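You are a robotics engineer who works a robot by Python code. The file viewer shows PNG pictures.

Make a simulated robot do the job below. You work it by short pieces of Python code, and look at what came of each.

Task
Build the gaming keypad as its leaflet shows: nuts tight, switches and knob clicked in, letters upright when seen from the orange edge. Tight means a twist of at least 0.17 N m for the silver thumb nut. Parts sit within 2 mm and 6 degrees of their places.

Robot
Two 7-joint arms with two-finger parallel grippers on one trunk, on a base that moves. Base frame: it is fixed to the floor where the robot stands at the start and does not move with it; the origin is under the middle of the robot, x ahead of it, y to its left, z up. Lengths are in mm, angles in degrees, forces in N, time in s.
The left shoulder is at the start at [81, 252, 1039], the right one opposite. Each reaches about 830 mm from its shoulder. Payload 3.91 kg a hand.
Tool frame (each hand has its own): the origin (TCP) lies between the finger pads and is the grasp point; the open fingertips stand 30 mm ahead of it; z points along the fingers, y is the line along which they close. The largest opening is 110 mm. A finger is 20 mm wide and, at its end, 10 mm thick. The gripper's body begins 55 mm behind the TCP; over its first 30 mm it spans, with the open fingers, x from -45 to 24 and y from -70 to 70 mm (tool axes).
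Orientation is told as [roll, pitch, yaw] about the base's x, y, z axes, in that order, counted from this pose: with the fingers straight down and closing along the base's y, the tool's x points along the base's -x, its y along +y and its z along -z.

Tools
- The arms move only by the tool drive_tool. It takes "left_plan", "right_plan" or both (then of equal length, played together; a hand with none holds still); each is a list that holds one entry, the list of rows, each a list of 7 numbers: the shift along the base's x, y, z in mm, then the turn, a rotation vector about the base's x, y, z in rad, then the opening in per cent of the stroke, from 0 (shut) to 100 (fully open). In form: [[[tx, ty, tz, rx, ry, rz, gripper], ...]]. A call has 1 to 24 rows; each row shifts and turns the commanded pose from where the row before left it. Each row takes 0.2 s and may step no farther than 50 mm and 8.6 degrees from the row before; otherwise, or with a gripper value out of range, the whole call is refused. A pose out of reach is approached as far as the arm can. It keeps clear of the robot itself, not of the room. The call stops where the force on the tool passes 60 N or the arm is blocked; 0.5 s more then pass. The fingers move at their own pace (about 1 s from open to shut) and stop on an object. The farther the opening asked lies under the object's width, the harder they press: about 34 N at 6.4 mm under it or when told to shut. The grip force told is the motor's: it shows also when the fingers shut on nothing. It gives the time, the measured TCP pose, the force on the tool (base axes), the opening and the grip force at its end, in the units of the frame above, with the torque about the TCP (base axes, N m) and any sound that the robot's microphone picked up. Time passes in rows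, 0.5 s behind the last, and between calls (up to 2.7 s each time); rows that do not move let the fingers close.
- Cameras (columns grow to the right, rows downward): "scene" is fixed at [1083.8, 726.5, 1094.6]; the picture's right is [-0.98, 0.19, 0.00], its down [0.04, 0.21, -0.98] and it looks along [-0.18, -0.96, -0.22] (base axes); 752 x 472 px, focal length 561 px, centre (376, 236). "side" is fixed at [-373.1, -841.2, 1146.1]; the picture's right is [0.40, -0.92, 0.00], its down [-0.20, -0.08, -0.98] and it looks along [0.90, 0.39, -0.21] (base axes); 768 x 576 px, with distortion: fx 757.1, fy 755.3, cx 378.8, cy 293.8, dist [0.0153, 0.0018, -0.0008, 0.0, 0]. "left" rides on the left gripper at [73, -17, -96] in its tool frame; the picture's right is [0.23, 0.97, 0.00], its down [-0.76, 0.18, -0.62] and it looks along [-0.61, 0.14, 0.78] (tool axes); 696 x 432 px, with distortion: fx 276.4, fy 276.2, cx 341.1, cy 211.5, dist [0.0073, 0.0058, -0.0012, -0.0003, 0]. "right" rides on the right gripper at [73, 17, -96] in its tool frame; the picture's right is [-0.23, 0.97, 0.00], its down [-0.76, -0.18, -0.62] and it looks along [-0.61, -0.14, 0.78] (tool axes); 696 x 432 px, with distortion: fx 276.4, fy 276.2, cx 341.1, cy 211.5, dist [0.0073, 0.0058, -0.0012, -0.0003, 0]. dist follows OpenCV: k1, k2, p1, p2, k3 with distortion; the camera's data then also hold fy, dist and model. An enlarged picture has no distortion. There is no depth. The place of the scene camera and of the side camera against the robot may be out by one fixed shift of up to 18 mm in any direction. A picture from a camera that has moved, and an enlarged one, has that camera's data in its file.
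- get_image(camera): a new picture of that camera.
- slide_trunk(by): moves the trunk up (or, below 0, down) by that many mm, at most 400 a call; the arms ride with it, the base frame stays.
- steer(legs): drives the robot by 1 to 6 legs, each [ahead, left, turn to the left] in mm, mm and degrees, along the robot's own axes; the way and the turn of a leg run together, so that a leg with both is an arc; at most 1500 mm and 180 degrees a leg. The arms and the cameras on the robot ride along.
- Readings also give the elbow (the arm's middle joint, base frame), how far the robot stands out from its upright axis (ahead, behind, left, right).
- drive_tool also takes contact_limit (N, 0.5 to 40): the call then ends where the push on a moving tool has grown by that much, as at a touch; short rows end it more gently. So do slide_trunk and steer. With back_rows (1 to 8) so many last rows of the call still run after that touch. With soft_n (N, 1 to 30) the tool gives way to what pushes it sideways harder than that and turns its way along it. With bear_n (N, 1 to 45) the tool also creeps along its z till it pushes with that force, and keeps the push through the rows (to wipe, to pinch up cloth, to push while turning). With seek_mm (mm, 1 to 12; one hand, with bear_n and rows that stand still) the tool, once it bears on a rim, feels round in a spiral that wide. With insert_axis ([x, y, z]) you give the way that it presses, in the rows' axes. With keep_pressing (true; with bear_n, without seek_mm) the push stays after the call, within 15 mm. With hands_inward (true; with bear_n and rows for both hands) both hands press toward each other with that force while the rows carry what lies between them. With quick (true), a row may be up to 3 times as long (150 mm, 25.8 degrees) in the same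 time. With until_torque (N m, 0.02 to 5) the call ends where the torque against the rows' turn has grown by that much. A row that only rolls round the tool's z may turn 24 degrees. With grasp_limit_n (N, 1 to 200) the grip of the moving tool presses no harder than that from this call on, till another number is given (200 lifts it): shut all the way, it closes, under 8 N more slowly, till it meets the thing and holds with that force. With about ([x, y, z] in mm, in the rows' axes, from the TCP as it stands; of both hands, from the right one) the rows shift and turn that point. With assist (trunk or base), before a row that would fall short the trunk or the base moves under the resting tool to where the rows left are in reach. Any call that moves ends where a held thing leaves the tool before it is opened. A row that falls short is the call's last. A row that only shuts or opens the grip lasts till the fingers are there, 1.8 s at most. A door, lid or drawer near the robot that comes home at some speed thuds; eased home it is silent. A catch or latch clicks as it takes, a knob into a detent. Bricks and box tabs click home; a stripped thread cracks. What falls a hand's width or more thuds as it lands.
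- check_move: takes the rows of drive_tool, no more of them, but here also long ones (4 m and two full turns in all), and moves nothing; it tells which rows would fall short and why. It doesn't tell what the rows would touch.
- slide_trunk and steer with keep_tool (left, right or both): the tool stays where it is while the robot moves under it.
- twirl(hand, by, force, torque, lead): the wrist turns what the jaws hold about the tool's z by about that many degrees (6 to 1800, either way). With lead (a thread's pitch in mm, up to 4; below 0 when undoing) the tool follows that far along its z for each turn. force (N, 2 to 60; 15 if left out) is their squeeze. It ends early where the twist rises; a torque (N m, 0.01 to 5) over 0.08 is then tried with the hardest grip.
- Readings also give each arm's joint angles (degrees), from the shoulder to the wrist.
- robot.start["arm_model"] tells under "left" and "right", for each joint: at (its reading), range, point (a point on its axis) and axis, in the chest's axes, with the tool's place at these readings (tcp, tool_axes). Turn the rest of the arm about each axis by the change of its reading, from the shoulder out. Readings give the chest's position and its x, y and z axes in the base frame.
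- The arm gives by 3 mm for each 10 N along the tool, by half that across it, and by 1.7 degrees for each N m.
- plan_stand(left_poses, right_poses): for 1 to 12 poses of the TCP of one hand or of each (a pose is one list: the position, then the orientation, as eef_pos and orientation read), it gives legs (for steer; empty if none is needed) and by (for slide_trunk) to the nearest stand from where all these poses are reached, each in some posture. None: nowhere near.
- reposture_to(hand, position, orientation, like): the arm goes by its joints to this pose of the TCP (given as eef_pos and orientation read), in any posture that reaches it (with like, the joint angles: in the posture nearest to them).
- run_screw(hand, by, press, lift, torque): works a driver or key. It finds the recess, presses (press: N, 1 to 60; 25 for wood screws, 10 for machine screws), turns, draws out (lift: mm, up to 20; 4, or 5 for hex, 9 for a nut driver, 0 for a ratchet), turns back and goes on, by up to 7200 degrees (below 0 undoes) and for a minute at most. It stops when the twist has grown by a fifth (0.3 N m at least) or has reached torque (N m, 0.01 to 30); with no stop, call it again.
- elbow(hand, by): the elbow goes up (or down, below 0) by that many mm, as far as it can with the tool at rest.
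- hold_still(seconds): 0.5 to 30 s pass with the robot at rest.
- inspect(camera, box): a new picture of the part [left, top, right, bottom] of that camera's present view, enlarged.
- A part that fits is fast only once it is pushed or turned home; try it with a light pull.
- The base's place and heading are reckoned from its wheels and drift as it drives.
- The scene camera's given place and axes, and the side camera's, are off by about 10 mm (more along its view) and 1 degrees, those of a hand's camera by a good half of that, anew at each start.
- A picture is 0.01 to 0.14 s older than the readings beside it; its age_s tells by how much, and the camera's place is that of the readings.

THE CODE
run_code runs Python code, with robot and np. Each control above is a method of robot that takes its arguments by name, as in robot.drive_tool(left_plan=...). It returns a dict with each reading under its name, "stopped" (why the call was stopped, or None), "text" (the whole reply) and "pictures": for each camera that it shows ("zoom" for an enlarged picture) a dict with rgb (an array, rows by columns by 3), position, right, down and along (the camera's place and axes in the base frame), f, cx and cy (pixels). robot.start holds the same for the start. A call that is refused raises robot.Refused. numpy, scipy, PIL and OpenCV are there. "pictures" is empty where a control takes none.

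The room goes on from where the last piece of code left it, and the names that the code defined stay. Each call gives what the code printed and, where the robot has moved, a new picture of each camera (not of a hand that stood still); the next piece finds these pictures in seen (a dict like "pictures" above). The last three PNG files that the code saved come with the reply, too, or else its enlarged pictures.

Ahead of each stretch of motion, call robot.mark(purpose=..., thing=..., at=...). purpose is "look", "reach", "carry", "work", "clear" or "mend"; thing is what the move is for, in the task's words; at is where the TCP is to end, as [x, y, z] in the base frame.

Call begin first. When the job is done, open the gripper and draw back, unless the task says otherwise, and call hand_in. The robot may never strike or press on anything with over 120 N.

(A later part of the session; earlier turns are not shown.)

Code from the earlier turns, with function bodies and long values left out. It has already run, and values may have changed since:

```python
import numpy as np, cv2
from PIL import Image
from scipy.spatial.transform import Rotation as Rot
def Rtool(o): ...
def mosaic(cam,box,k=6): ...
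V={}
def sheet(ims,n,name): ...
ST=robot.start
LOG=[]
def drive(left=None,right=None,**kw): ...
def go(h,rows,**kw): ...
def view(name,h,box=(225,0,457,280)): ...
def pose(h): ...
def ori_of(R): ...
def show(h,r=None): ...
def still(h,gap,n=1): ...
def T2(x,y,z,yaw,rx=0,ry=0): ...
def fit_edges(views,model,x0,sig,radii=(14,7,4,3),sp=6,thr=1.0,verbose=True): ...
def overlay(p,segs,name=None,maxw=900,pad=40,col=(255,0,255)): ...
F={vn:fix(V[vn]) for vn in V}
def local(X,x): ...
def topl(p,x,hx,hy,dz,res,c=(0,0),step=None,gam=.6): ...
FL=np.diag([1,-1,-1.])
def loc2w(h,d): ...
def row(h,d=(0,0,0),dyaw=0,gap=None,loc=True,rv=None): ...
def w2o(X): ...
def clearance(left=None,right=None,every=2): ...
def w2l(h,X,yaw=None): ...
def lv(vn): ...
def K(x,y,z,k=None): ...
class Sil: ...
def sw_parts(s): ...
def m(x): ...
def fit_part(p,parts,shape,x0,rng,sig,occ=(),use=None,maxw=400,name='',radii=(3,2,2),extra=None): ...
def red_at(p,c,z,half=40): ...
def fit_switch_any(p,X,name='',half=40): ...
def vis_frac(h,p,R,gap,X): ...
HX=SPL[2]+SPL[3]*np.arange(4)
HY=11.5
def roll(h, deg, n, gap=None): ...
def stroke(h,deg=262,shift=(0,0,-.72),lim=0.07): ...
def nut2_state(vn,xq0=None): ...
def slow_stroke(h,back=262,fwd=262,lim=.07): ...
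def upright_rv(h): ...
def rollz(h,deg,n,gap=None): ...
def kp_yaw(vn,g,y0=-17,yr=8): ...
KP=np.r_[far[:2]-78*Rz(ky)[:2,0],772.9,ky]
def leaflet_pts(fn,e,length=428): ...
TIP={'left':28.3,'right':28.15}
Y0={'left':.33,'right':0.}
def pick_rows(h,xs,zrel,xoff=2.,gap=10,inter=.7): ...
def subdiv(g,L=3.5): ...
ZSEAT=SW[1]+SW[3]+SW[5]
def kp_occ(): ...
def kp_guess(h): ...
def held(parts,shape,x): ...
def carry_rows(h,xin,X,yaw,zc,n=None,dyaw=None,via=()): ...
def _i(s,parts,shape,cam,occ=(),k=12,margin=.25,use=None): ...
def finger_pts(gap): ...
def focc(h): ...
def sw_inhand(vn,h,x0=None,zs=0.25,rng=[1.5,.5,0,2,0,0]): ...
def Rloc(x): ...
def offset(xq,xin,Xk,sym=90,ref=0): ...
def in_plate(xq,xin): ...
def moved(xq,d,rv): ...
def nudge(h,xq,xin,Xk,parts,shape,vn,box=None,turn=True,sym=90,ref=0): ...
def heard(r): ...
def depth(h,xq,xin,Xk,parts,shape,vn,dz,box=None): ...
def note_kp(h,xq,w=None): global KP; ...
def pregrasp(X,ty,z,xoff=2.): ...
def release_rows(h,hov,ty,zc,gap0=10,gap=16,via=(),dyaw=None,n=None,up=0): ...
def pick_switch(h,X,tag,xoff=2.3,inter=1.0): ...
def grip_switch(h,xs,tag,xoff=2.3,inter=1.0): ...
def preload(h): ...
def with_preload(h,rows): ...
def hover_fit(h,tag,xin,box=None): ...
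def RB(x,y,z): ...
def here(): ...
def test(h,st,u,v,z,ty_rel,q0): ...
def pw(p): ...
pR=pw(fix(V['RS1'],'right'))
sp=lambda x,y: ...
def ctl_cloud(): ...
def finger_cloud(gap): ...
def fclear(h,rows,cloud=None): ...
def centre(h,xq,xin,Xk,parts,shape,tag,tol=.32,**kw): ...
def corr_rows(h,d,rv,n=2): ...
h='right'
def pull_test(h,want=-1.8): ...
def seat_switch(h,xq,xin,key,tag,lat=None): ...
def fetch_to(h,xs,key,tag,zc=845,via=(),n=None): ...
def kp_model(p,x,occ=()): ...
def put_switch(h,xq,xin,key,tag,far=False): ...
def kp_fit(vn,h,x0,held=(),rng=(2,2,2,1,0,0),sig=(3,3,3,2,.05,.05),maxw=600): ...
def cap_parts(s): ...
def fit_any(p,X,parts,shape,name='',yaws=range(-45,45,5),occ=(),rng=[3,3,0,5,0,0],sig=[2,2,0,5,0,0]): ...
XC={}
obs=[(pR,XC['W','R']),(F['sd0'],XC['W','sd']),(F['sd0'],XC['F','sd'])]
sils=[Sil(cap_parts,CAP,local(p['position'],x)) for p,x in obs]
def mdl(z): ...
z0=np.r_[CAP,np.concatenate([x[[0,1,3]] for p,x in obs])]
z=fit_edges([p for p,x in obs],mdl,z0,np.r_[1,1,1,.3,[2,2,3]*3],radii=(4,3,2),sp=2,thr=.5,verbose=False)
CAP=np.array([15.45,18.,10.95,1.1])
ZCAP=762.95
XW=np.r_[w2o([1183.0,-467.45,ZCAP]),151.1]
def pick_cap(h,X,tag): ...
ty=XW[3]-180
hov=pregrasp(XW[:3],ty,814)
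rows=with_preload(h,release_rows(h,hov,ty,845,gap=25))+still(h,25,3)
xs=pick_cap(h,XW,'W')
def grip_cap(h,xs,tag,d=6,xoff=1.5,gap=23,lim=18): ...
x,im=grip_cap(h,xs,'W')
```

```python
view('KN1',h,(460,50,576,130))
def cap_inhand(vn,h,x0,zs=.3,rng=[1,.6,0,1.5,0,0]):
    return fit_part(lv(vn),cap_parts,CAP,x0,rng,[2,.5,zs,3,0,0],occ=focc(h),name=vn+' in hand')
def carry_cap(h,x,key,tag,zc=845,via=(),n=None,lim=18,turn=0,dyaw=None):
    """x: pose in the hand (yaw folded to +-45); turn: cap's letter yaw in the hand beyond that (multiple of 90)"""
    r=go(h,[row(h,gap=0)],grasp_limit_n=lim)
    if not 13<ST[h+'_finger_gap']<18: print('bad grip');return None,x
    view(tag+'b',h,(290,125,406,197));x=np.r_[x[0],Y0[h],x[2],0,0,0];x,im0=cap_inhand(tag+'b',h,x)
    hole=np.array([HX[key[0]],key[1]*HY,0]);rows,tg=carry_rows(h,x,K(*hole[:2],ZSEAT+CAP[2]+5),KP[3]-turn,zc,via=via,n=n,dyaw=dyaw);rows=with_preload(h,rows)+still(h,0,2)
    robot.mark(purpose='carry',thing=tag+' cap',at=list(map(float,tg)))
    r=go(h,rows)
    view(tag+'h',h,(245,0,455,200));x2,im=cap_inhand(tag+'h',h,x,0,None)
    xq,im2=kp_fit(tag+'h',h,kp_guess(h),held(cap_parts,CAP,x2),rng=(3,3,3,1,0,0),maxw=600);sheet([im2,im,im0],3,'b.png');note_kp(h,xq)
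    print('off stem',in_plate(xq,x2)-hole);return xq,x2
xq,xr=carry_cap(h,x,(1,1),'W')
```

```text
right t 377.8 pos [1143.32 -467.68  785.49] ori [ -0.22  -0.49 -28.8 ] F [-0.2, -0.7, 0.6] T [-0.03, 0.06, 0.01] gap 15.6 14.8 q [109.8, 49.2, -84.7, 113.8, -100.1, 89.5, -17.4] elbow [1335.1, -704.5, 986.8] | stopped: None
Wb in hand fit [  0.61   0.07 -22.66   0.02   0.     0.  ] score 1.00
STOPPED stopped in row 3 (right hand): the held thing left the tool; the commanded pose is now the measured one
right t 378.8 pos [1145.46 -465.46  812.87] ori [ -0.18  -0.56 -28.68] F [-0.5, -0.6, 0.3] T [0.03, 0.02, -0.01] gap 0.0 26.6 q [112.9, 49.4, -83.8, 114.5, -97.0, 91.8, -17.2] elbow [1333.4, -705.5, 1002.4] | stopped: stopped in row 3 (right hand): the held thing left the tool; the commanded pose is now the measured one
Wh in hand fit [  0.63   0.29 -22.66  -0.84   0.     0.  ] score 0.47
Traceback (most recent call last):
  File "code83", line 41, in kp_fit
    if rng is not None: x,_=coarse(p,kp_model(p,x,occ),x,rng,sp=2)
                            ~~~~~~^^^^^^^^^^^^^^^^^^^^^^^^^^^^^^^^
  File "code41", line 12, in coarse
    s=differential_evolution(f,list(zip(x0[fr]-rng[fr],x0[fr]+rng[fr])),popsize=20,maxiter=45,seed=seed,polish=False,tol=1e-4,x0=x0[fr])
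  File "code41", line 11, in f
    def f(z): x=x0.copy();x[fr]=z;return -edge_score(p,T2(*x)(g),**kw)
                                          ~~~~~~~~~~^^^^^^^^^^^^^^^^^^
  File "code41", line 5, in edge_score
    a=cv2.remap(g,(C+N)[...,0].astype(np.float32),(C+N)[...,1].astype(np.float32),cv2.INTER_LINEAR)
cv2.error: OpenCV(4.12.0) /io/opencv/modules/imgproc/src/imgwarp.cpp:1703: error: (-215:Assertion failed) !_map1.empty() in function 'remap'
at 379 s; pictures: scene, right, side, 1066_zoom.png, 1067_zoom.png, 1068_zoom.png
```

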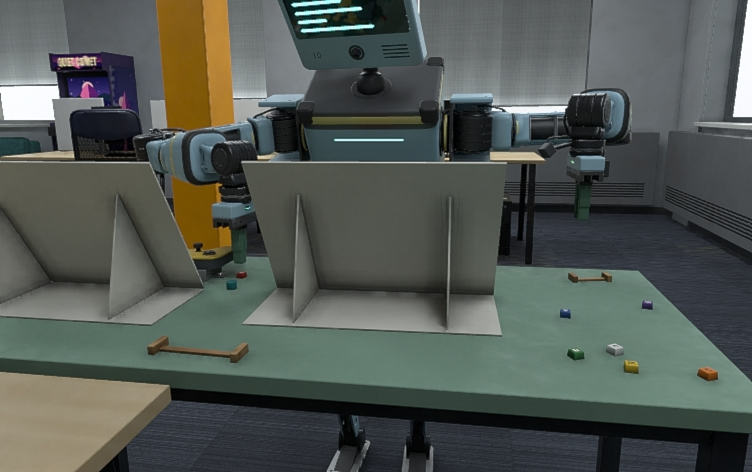

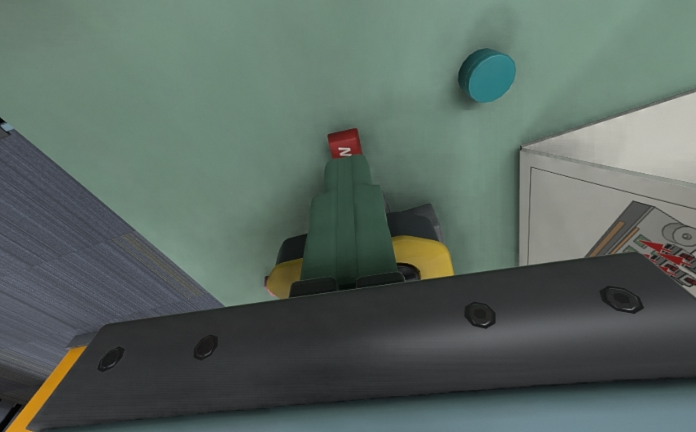

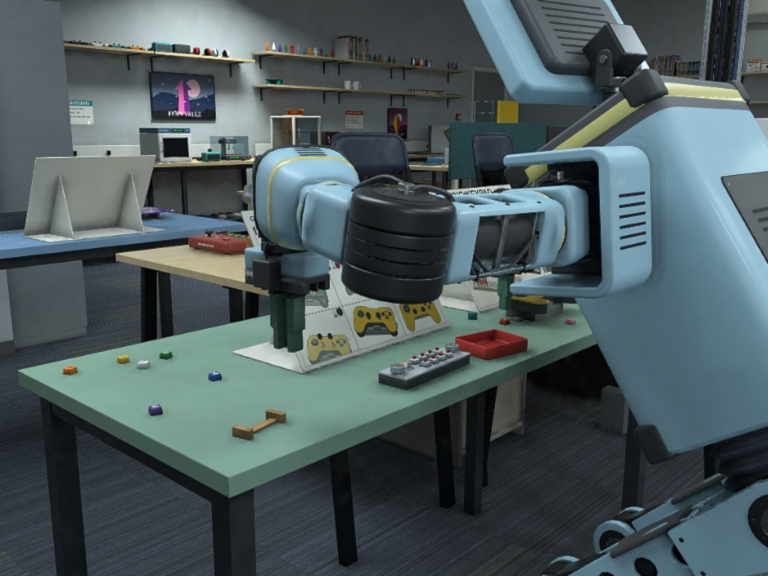

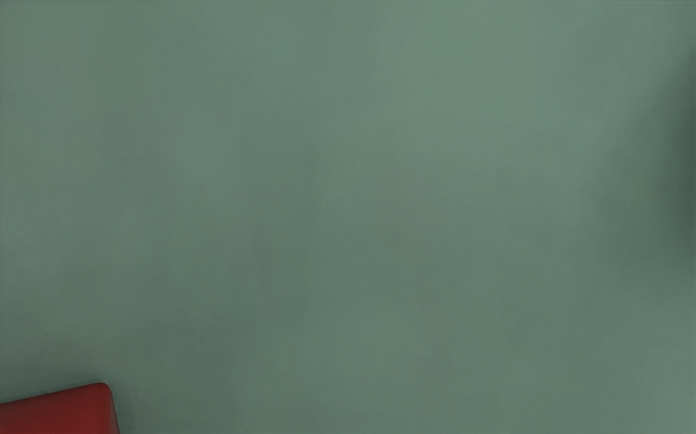

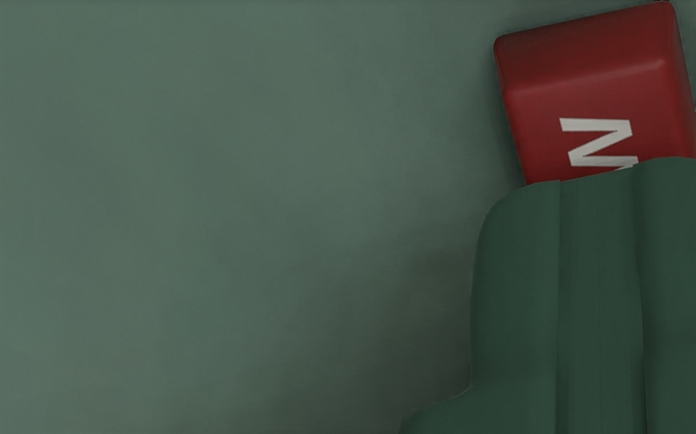

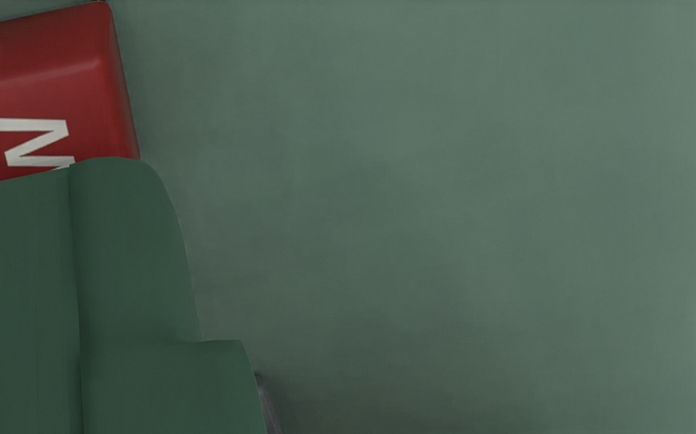

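```python
xs2,im=fit_part(lv('Wh'),cap_parts,CAP,np.r_[w2l(h,XW[:3]),0,0,0],[4,4,0,6,0,0],[2,2,.5,3,0,0],occ=focc(h),name='W now')
p_,R_h=pose(h);print(p_+R_h@FL@xs2[:3],XW)
sheet([V['Wo']['rgb'],V['Wb']['rgb']],2,'a.png');Image.fromarray(im).save('b.png')
for l in LOG[-3:]: print(l['time_s'],l['right_eef_pos'],l['right_finger_gap'],l['right_grip_force'],l['right_force'],l.get('heard'))
print(LOG[-1]['text'][-500:])
```

```text
W now fit [  1.81   1.36 -49.07  -0.03   0.     0.  ] score 1.00
[1143.57 -466.15  763.79] [1144.43 -464.79  762.95  151.1 ]
377.0 [1144.0, -466.1, 784.5] 23.1 0.1 [-0.5, 0.1, -0.1] None
377.8 [1143.9, -466.1, 784.9] 15.6 14.8 [-0.2, -0.7, 0.6] None
378.8 [1144.6, -465.7, 813.9] 0.0 26.6 [-0.5, -0.6, 0.3] None
-83.8, 114.5, -97.0, 91.8, -17.2]
right_elbow: [1333.4, -705.5, 1002.4]
right joints allow a turn about the tool's z of: [190.0, -150.0]
trunk travel left (down, up): [-302.0, 212.0]
robot x, y, heading: [771.7, -829.5, 69.7]
stands out: [533.0, 315.0, 651.0, 552.0]
chest position: [792.8, -773.5, 1052.5]
chest axes: [[0.2914, 0.7814, -0.5518], [-0.9369, 0.3495, 0.0001], [0.193, 0.517, 0.834]]
stopped in row 3 (right hand): the held thing left the tool; the commanded pose is now the measured one
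at 379 s; pictures: a.png, b.png
```

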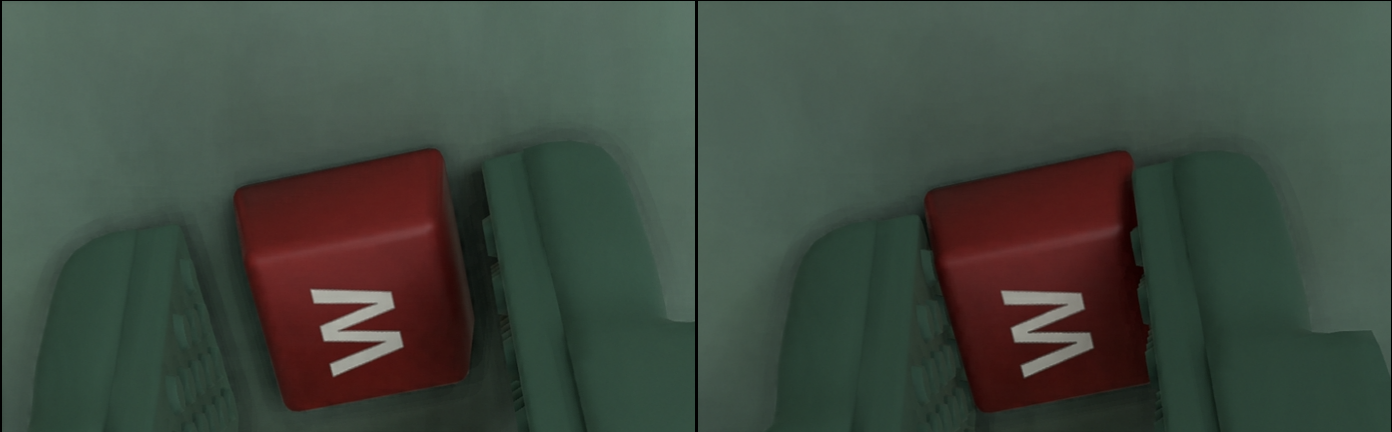

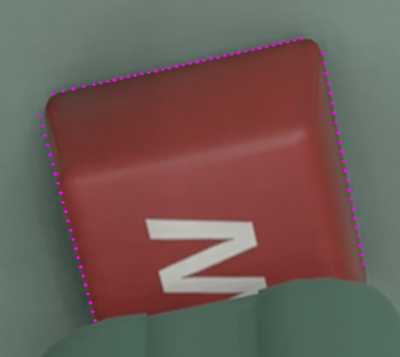

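```python
robot.mark(purpose='mend',thing='red W cap',at=list(map(float,pose(h)[0]+loc2w(h,xs2[:3])+[0,0,TIP[h]-6])))
rows=pick_rows(h,xs2,-6,1.0,gap=21,inter=0)
r=drive(right=[row(h,gap=21)]+rows[:-1]+still(h,21,1))
r=drive(right=[row(h,gap=0)]+still(h,0,3),grasp_limit_n=5);show(h);print(ST['right_mean force'])
view('W2b',h,(290,125,406,197));x,im0=cap_inhand('W2b',h,np.array([1,0,-22.15,0,0,0]),.7,[1.5,.6,1.5,1.5,0,0])
r=drive(right=[row(h,(0,0,1))]*3+still(h,0,3));show(h);print(ST['right_mean force'])
view('W2c',h,(290,125,406,197));x1,im1=cap_inhand('W2c',h,x,1,[1,.6,3.5,1.5,0,0])
sheet([V['W2b']['rgb'],V['W2c']['rgb']],2,'a.png')
```

```text
right t 381.9 pos [1144.59 -467.05  786.93] ori [ -0.2  -0.6 -28.7] F [-0.8, 0.6, 1.6] T [0.03, -0.01, 0.05] gap 15.9 3.3 q [110.1, 49.1, -85.0, 113.7, -100.0, 89.4, -17.5] elbow [1332.6, -705.4, 988.8] | stopped: None
[0.01, 0.19, 0.27]
W2b in hand fit [  0.49   0.25 -23.88  -0.05   0.     0.  ] score 1.00
right t 383.2 pos [1144.97 -465.44  788.57] ori [ -0.22  -0.62 -28.74] F [0.1, -0.1, 0.5] T [-0.01, 0.01, 0.03] gap 15.4 3.9 q [110.4, 49.2, -84.8, 113.8, -99.7, 89.7, -17.4] elbow [1336.1, -708.7, 988.9] | stopped: None
[-0.02, -0.13, 0.73]
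W2c in hand fit [  0.36   0.09 -26.78  -0.02   0.     0.  ] score 1.00
at 383 s; pictures: scene, right, side, a.png
```

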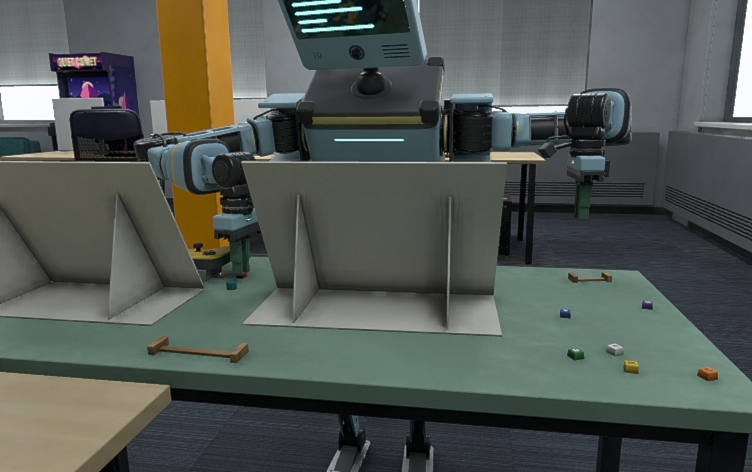

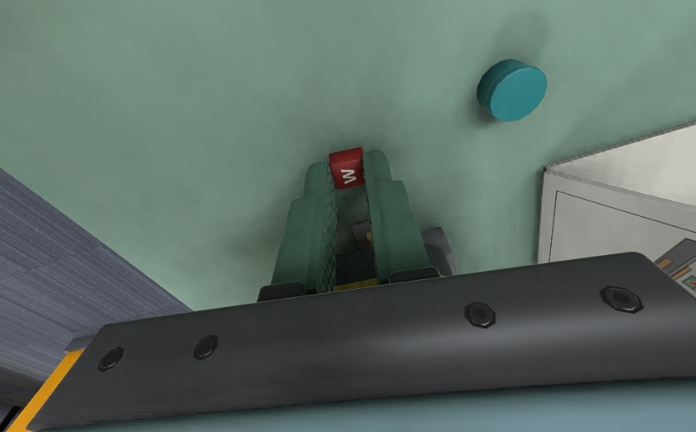

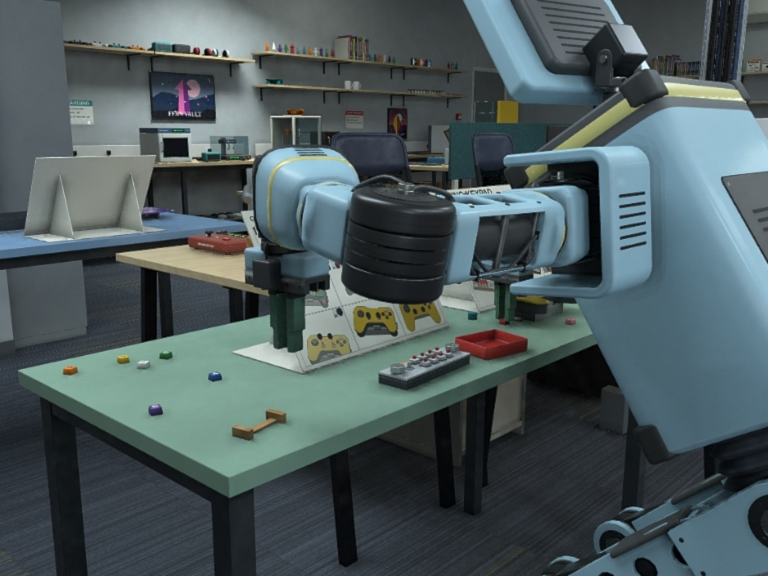

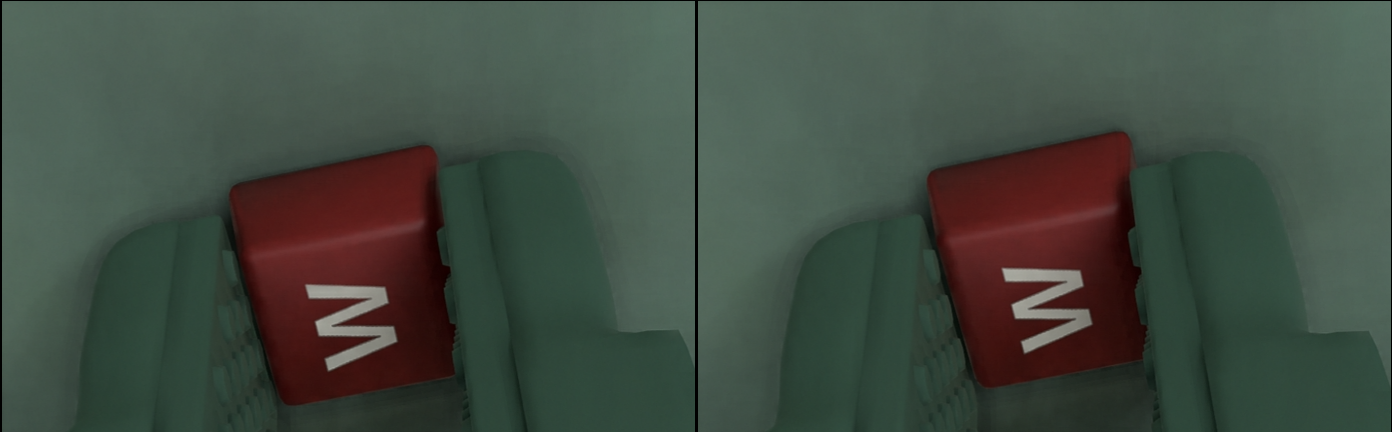

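```python
def level_rv(h,dyaw=0):
    R=pose(h)[1];return Rot.from_matrix(Rtool([0,0,ori_of(R)[2]+dyaw])@R.T).as_rotvec()
robot.mark(purpose='mend',thing='red W cap',at=list(map(float,np.r_[pose(h)[0][:2],780.2])))
dz=x1[2]-CAP[2]+TIP[h]
r=drive(right=[row(h,gap=22),row(h,(-.5,0,(dz+2.5)*.6),gap=22,rv=level_rv(h)),row(h,(0,0,(dz+2.5)*.4),gap=22)],grasp_limit_n=12)
r=drive(right=[row(h,(0,0,-.7),gap=22)]*6,contact_limit=2);show(h)
view('W3o',h,(290,125,406,197));x,im0=cap_inhand('W3o',h,np.array([.8,0,-TIP[h]+CAP[2],0,0,0]),.7,[1.5,1.5,1.5,1.5,0,0]);Image.fromarray(im0).save('a.png')
```

```text
STOPPED stopped in row 5 (right hand): the force on the tool changed by as much as was asked; the commanded pose now lies on the row's line, as far along as the tool got
right t 386.2 pos [1144.09 -467.42  779.39] ori [  0.06   0.07 -28.6 ] F [-0.1, -0.7, 0.4] T [0.0, 0.01, 0.01] gap 22.2 0.7 q [109.2, 49.5, -85.0, 114.1, -100.9, 88.3, -17.4] elbow [1336.3, -709.6, 982.1] | stopped: stopped in row 5 (right hand): the force on the tool changed by as much as was asked; the commanded pose now lies on the row's line, as far along as the tool got
W3o in hand fit [ -0.14  -1.06 -16.94   0.13   0.     0.  ] score 0.81
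at 386 s; pictures: scene, right, side, a.png
```

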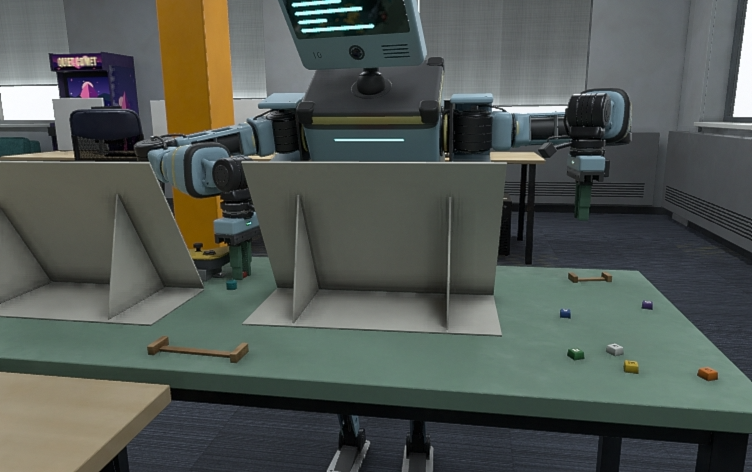

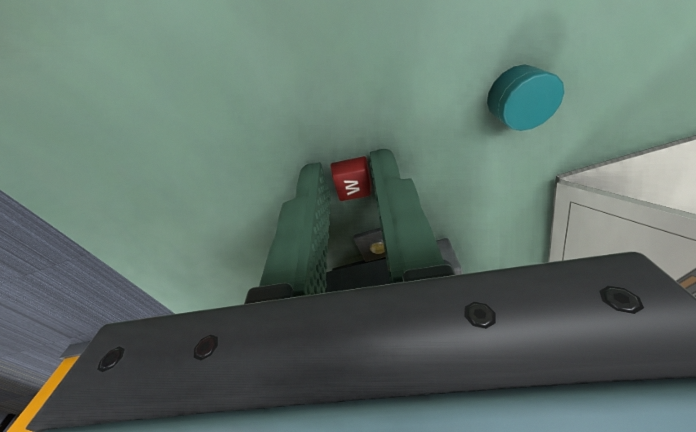

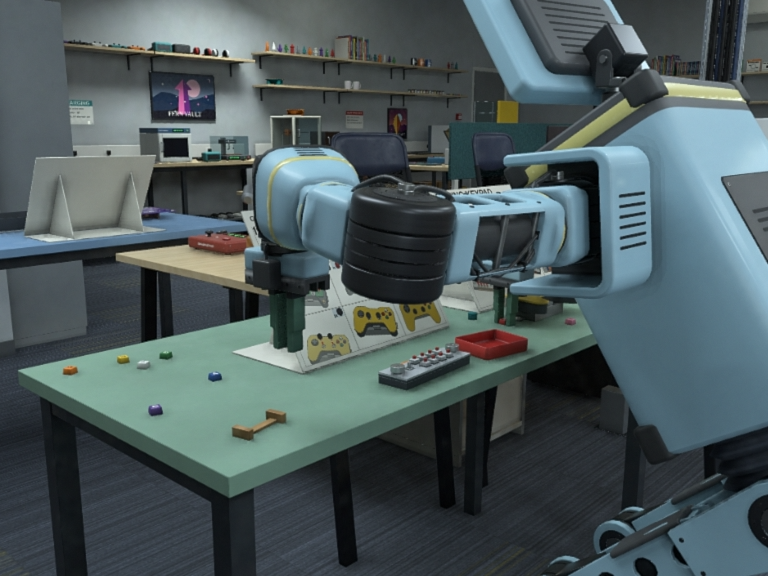

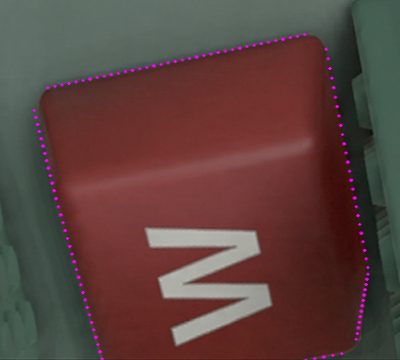

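```python
r=drive(right=[row(h,(0,0,-.3),gap=22),row(h,gap=0)]+still(h,0,2),grasp_limit_n=12);show(h);print(ST['right_mean force'])
BOXC=(290,135,406,207)
view('W3b',h,BOXC);x,im0=cap_inhand('W3b',h,np.array([0,0,-17.2,0,0,0]),.3,[1.5,.6,.5,1.5,0,0])
r=drive(right=[row(h,(0,0,1.2))]*3+still(h,0,3));show(h);print(ST['right_mean force'])
view('W3c',h,BOXC);x1,im1=cap_inhand('W3c',h,x,1,[1,.6,3.5,1.5,0,0])
sheet([V['W3b']['rgb'],V['W3c']['rgb']],2,'a.png')
```

```text
right t 387.4 pos [1144.02 -467.45  779.56] ori [  0.11   0.08 -28.6 ] F [0.3, 0.1, 2.4] T [-0.03, 0.0, 0.0] gap 17.1 9.7 q [109.2, 49.5, -85.0, 114.1, -100.9, 88.3, -17.4] elbow [1336.3, -709.6, 982.1] | stopped: None
[-0.09, -0.4, 2.08]
W3b in hand fit [ -0.47   0.43 -17.69   0.17   0.     0.  ] score 1.00
right t 388.7 pos [1143.27 -466.98  783.76] ori [  0.07   0.02 -28.74] F [0.3, 0.5, 2.7] T [0.01, -0.02, 0.0] gap 16.9 10.4 q [109.5, 49.5, -84.8, 114.2, -100.6, 88.6, -17.4] elbow [1337.8, -708.0, 985.2] | stopped: None
[0.16, -0.04, 2.4]
W3c in hand fit [ -0.11   0.53 -20.94   0.15   0.     0.  ] score 1.00
at 389 s; pictures: scene, right, side, a.png
```

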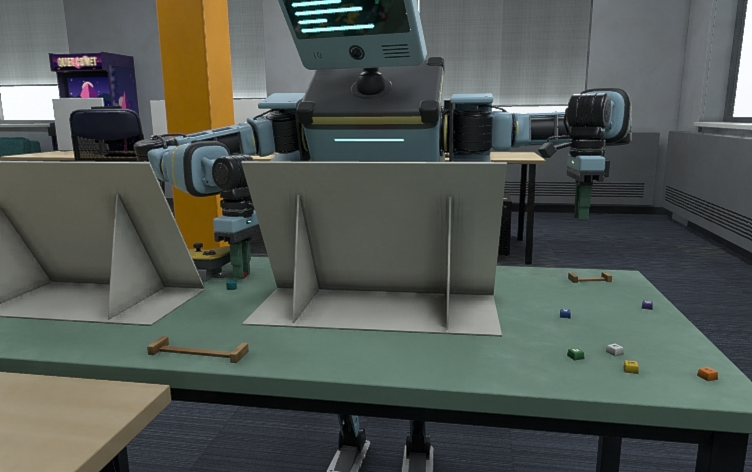

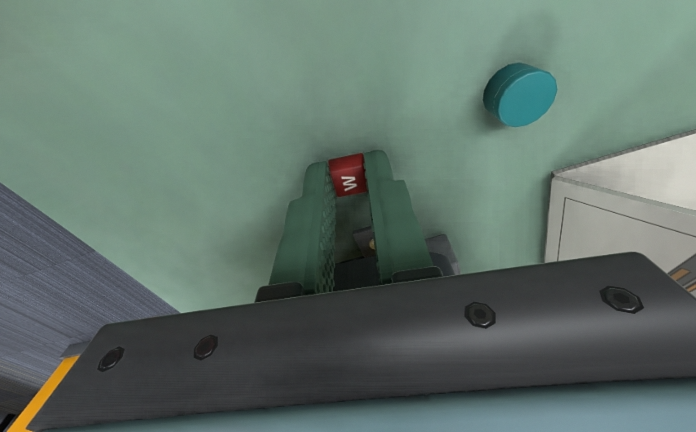

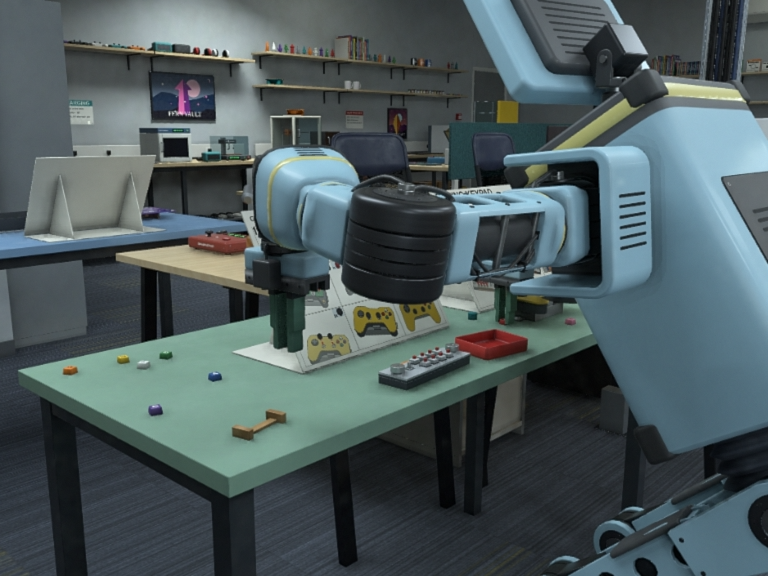

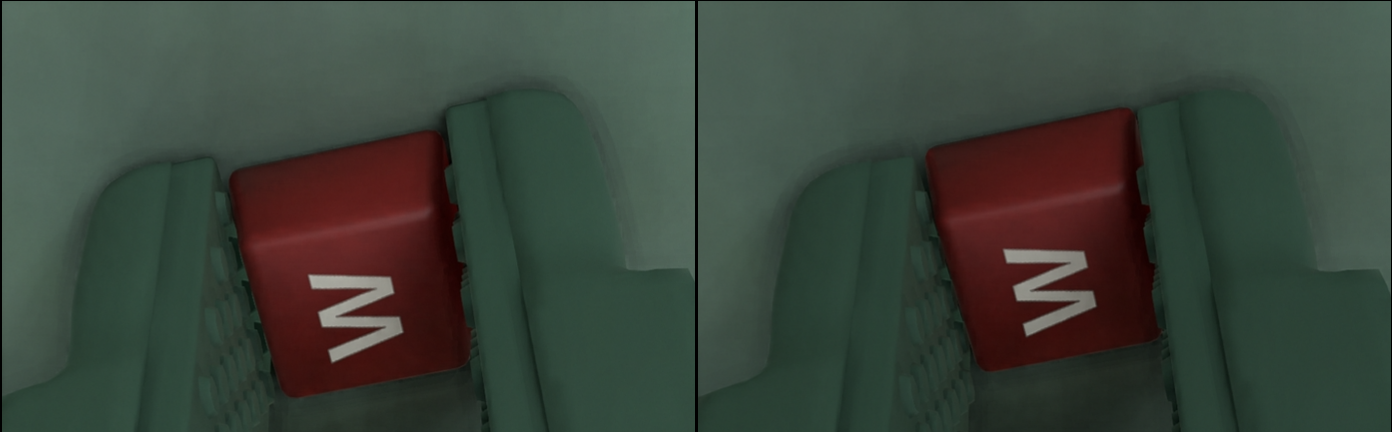

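```python
robot.mark(purpose='mend',thing='red W cap',at=list(map(float,pose(h)[0])))
r=drive(right=[row(h,(1,0,0))]*2+still(h,0,3));show(h);print(ST['right_mean force'])
view('W3d',h,BOXC);x2,im1=cap_inhand('W3d',h,x1,.3,[2.5,.6,.5,1.5,0,0])
r=drive(right=still(h,0,5),grasp_limit_n=200);show(h);print(ST['right_mean force'])
view('W3e',h,BOXC);x3,im1=cap_inhand('W3e',h,x2,1,[1,.6,3,1.5,0,0])
sheet([V['W3d']['rgb'],V['W3e']['rgb']],2,'a.png')
```

```text
right t 389.8 pos [1143.96 -466.9   782.8 ] ori [  0.07   0.14 -28.65] F [-0.5, 0.4, 0.5] T [-0.03, 0.02, 0.02] gap 16.9 9.9 q [109.5, 49.3, -84.7, 114.1, -100.6, 88.7, -17.4] elbow [1336.2, -709.8, 983.5] | stopped: None
[-0.16, 0.31, 0.53]
W3d in hand fit [ -0.1    0.36 -20.87   0.14   0.     0.  ] score 1.00
right t 390.9 pos [1143.95 -466.9   782.79] ori [  0.07   0.15 -28.66] F [-0.3, 0.6, 0.2] T [0.01, 0.0, -0.04] gap 16.2 30.4 q [109.5, 49.3, -84.7, 114.1, -100.6, 88.7, -17.4] elbow [1334.1, -709.5, 984.4] | stopped: None
[0.05, 0.17, 0.19]
W3e in hand fit [ -0.14   0.35 -20.93   0.14   0.     0.  ] score 1.00
at 391 s; pictures: scene, side, a.png
```

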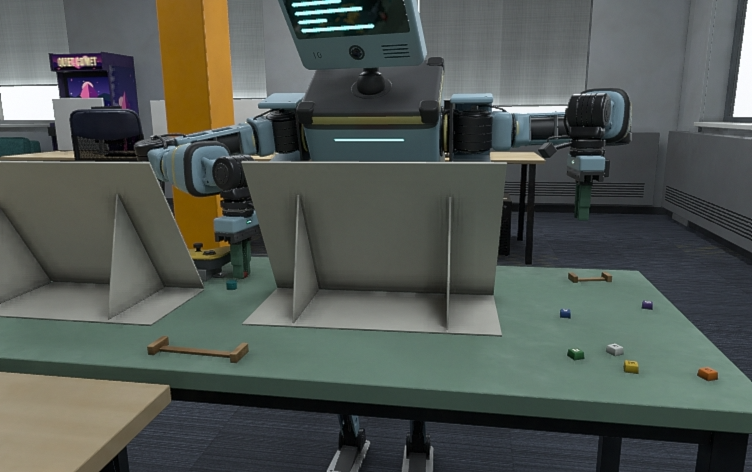

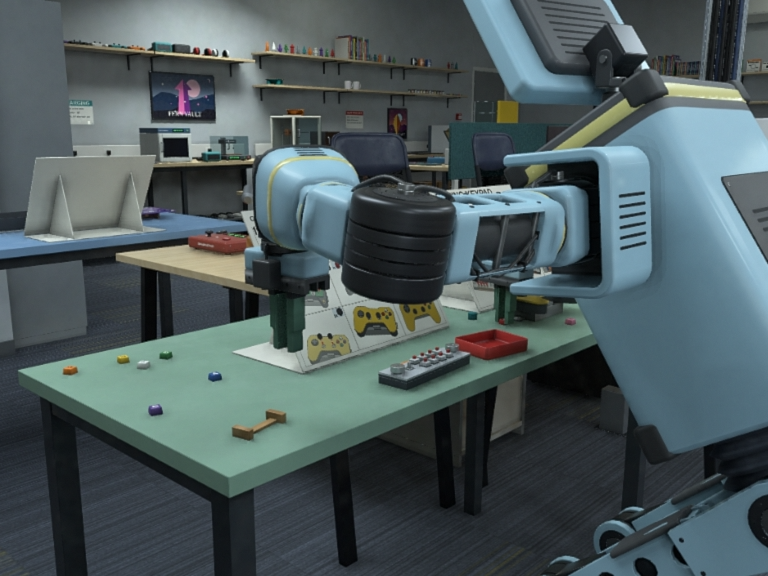

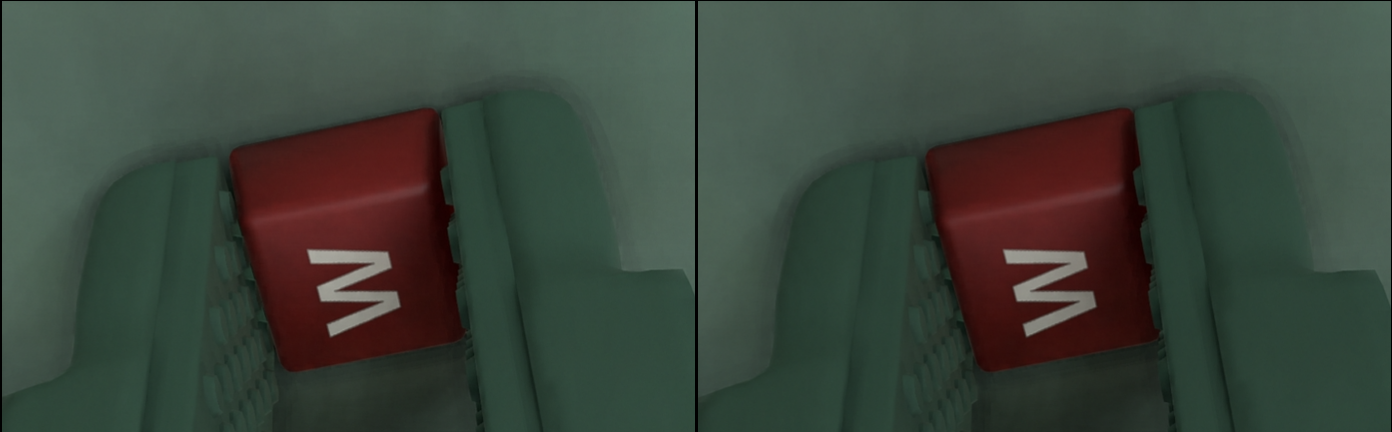

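```python
r=drive(right=[row(h,(0,0,1.5))]*3+still(h,0,4));show(h);print(ST['right_mean force'])
view('W3f',h,BOXC);x4,im1=cap_inhand('W3f',h,x3,1,[1,.6,4.5,1.5,0,0])
sheet([V['W3e']['rgb'],V['W3f']['rgb']],2,'a.png')
```

```text
right t 392.4 pos [1141.9  -467.82  788.08] ori [  0.08   0.08 -28.73] F [0.0, -0.5, 0.1] T [0.0, -0.01, 0.0] gap 16.2 30.3 q [109.9, 49.2, -84.4, 114.3, -100.1, 89.2, -17.1] elbow [1332.6, -704.6, 988.1] | stopped: None
[0.27, 0.03, -0.15]
W3f in hand fit [ -0.53  -0.19 -21.49   0.42   0.     0.  ] score 1.00
at 392 s; pictures: scene, right, side, a.png
```

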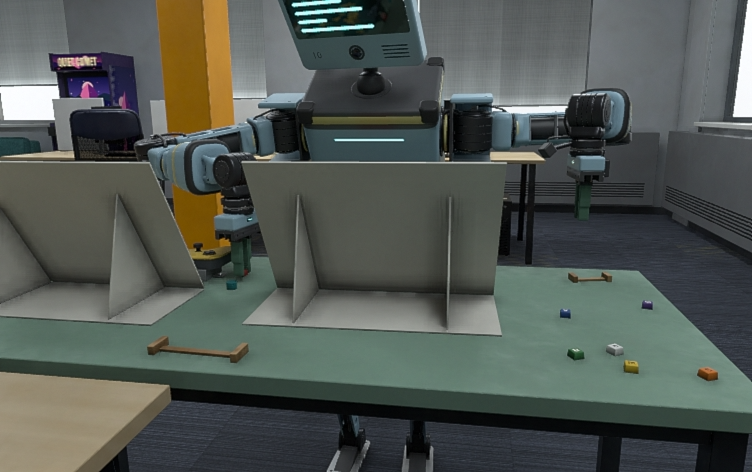

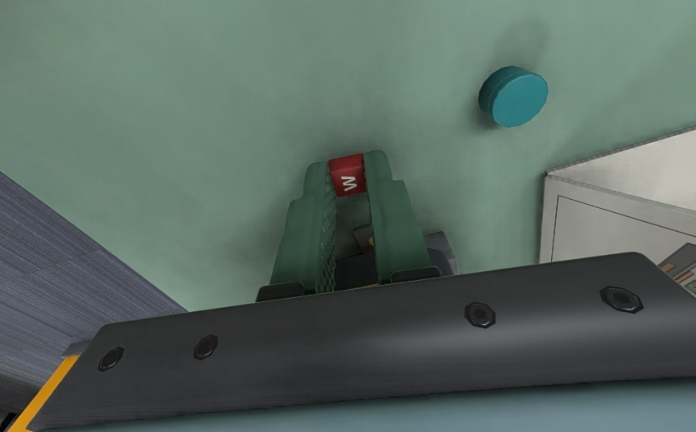

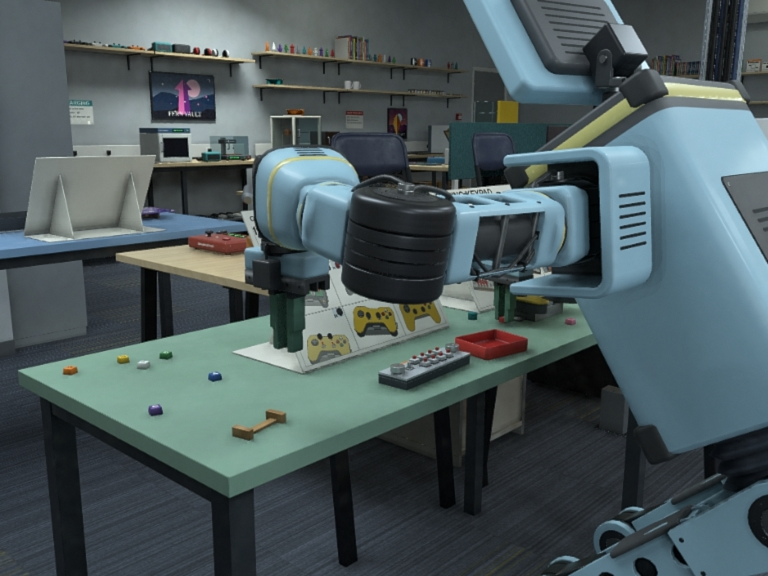

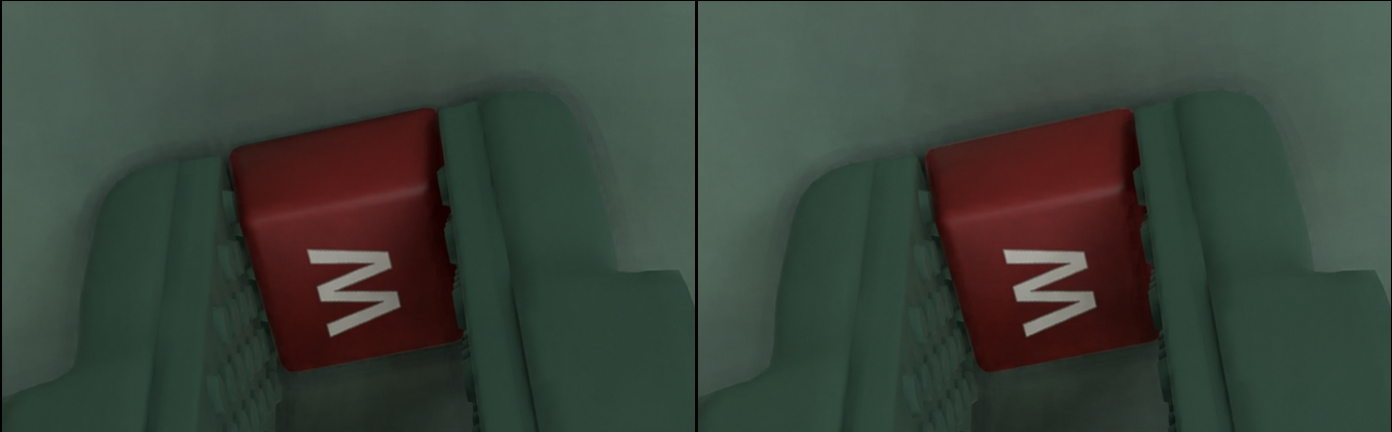

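```python
def carry_cap(h,x,key,tag,zc=838,via=(),n=None,turn=0,dyaw=None,dz=5):
    hole=np.array([HX[key[0]],key[1]*HY,0]);rows,tg=carry_rows(h,x,K(*hole[:2],ZSEAT+CAP[2]+dz),KP[3]-turn,zc,via=via,n=n,dyaw=dyaw);rows=with_preload(h,rows)+still(h,0,2)
    robot.mark(purpose='carry',thing=tag+' cap',at=list(map(float,tg)))
    r=go(h,rows)
    if r['stopped'] or ST[h+'_finger_gap']<13: return None,x
    view(tag+'h',h,(245,0,455,207));x2,im=cap_inhand(tag+'h',h,x,.15,None)
    xq,im2=kp_fit(tag+'h',h,kp_guess(h),held(cap_parts,CAP,x2),rng=(3,3,3,1,0,0),maxw=600);sheet([im2,im],2,'b.png');note_kp(h,xq)
    print('off stem',in_plate(xq,x2)-hole);return xq,x2
xr=np.array([-.1,.1,-20.9,.2,0,0])
xq,xr=carry_cap(h,xr,(1,1),'red W')
```

```text
STOPPED stopped in row 10 (right hand): the held thing left the tool; the commanded pose is now the measured one
right t 394.7 pos [ 967.33 -457.63  838.85] ori [ -0.05  -0.02 -22.77] F [-0.4, -0.3, 0.4] T [0.0, 0.02, 0.0] gap 0.0 24.6 q [114.2, 23.6, -82.9, 115.2, -96.1, 96.6, 2.9] elbow [1241.0, -589.7, 1000.2] | stopped: stopped in row 10 (right hand): the held thing left the tool; the commanded pose is now the measured one
at 395 s; pictures: scene, right, side
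```

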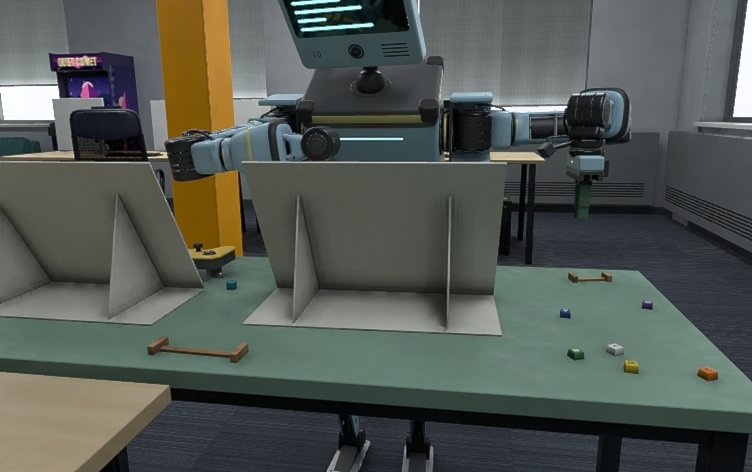

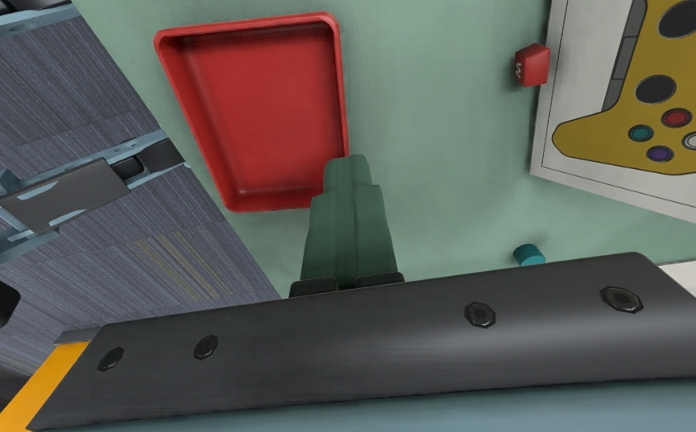

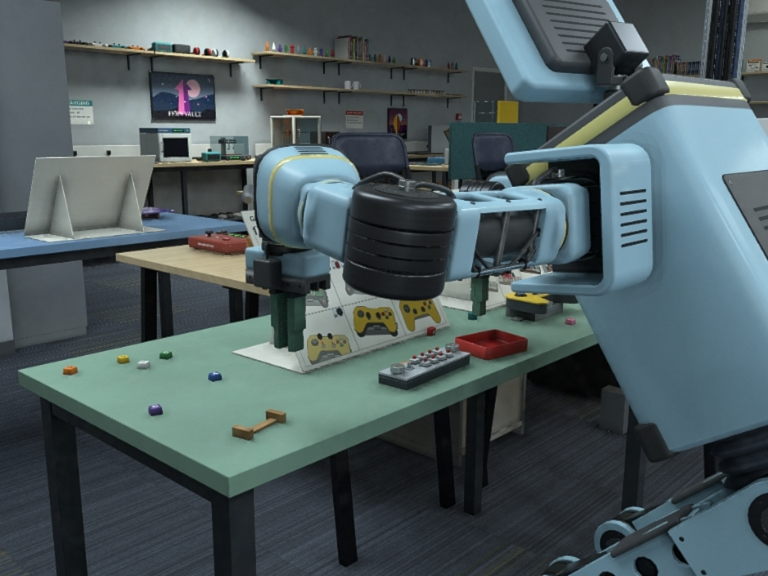

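```python
view('Wd',h,(476,25,592,105));Image.fromarray((255*(V['Wd']['rgb']/255.)**.7).astype(np.uint8)).resize((1044,720),Image.LANCZOS).save('a.png')
V['Wds']=mosaic('side',(400,305,470,355));Image.fromarray((255*(V['Wds']['rgb']/255.)**.7).astype(np.uint8)).resize((1050,750),Image.LANCZOS).save('b.png')
print(LOG[-1]['text'][-400:])
```

```text
z of: [170.0, -170.0]
trunk travel left (down, up): [-305.0, 209.0]
robot x, y, heading: [771.8, -829.6, 69.7]
stands out: [476.0, 315.0, 650.0, 419.0]
chest position: [792.7, -773.2, 1054.3]
chest axes: [[0.2918, 0.7827, -0.5497], [-0.9369, 0.3495, 0.0003], [0.1924, 0.515, 0.8353]]
heard: thud
stopped in row 10 (right hand): the held thing left the tool; the commanded pose is now the measured one
at 395 s; pictures: a.png, b.png
```

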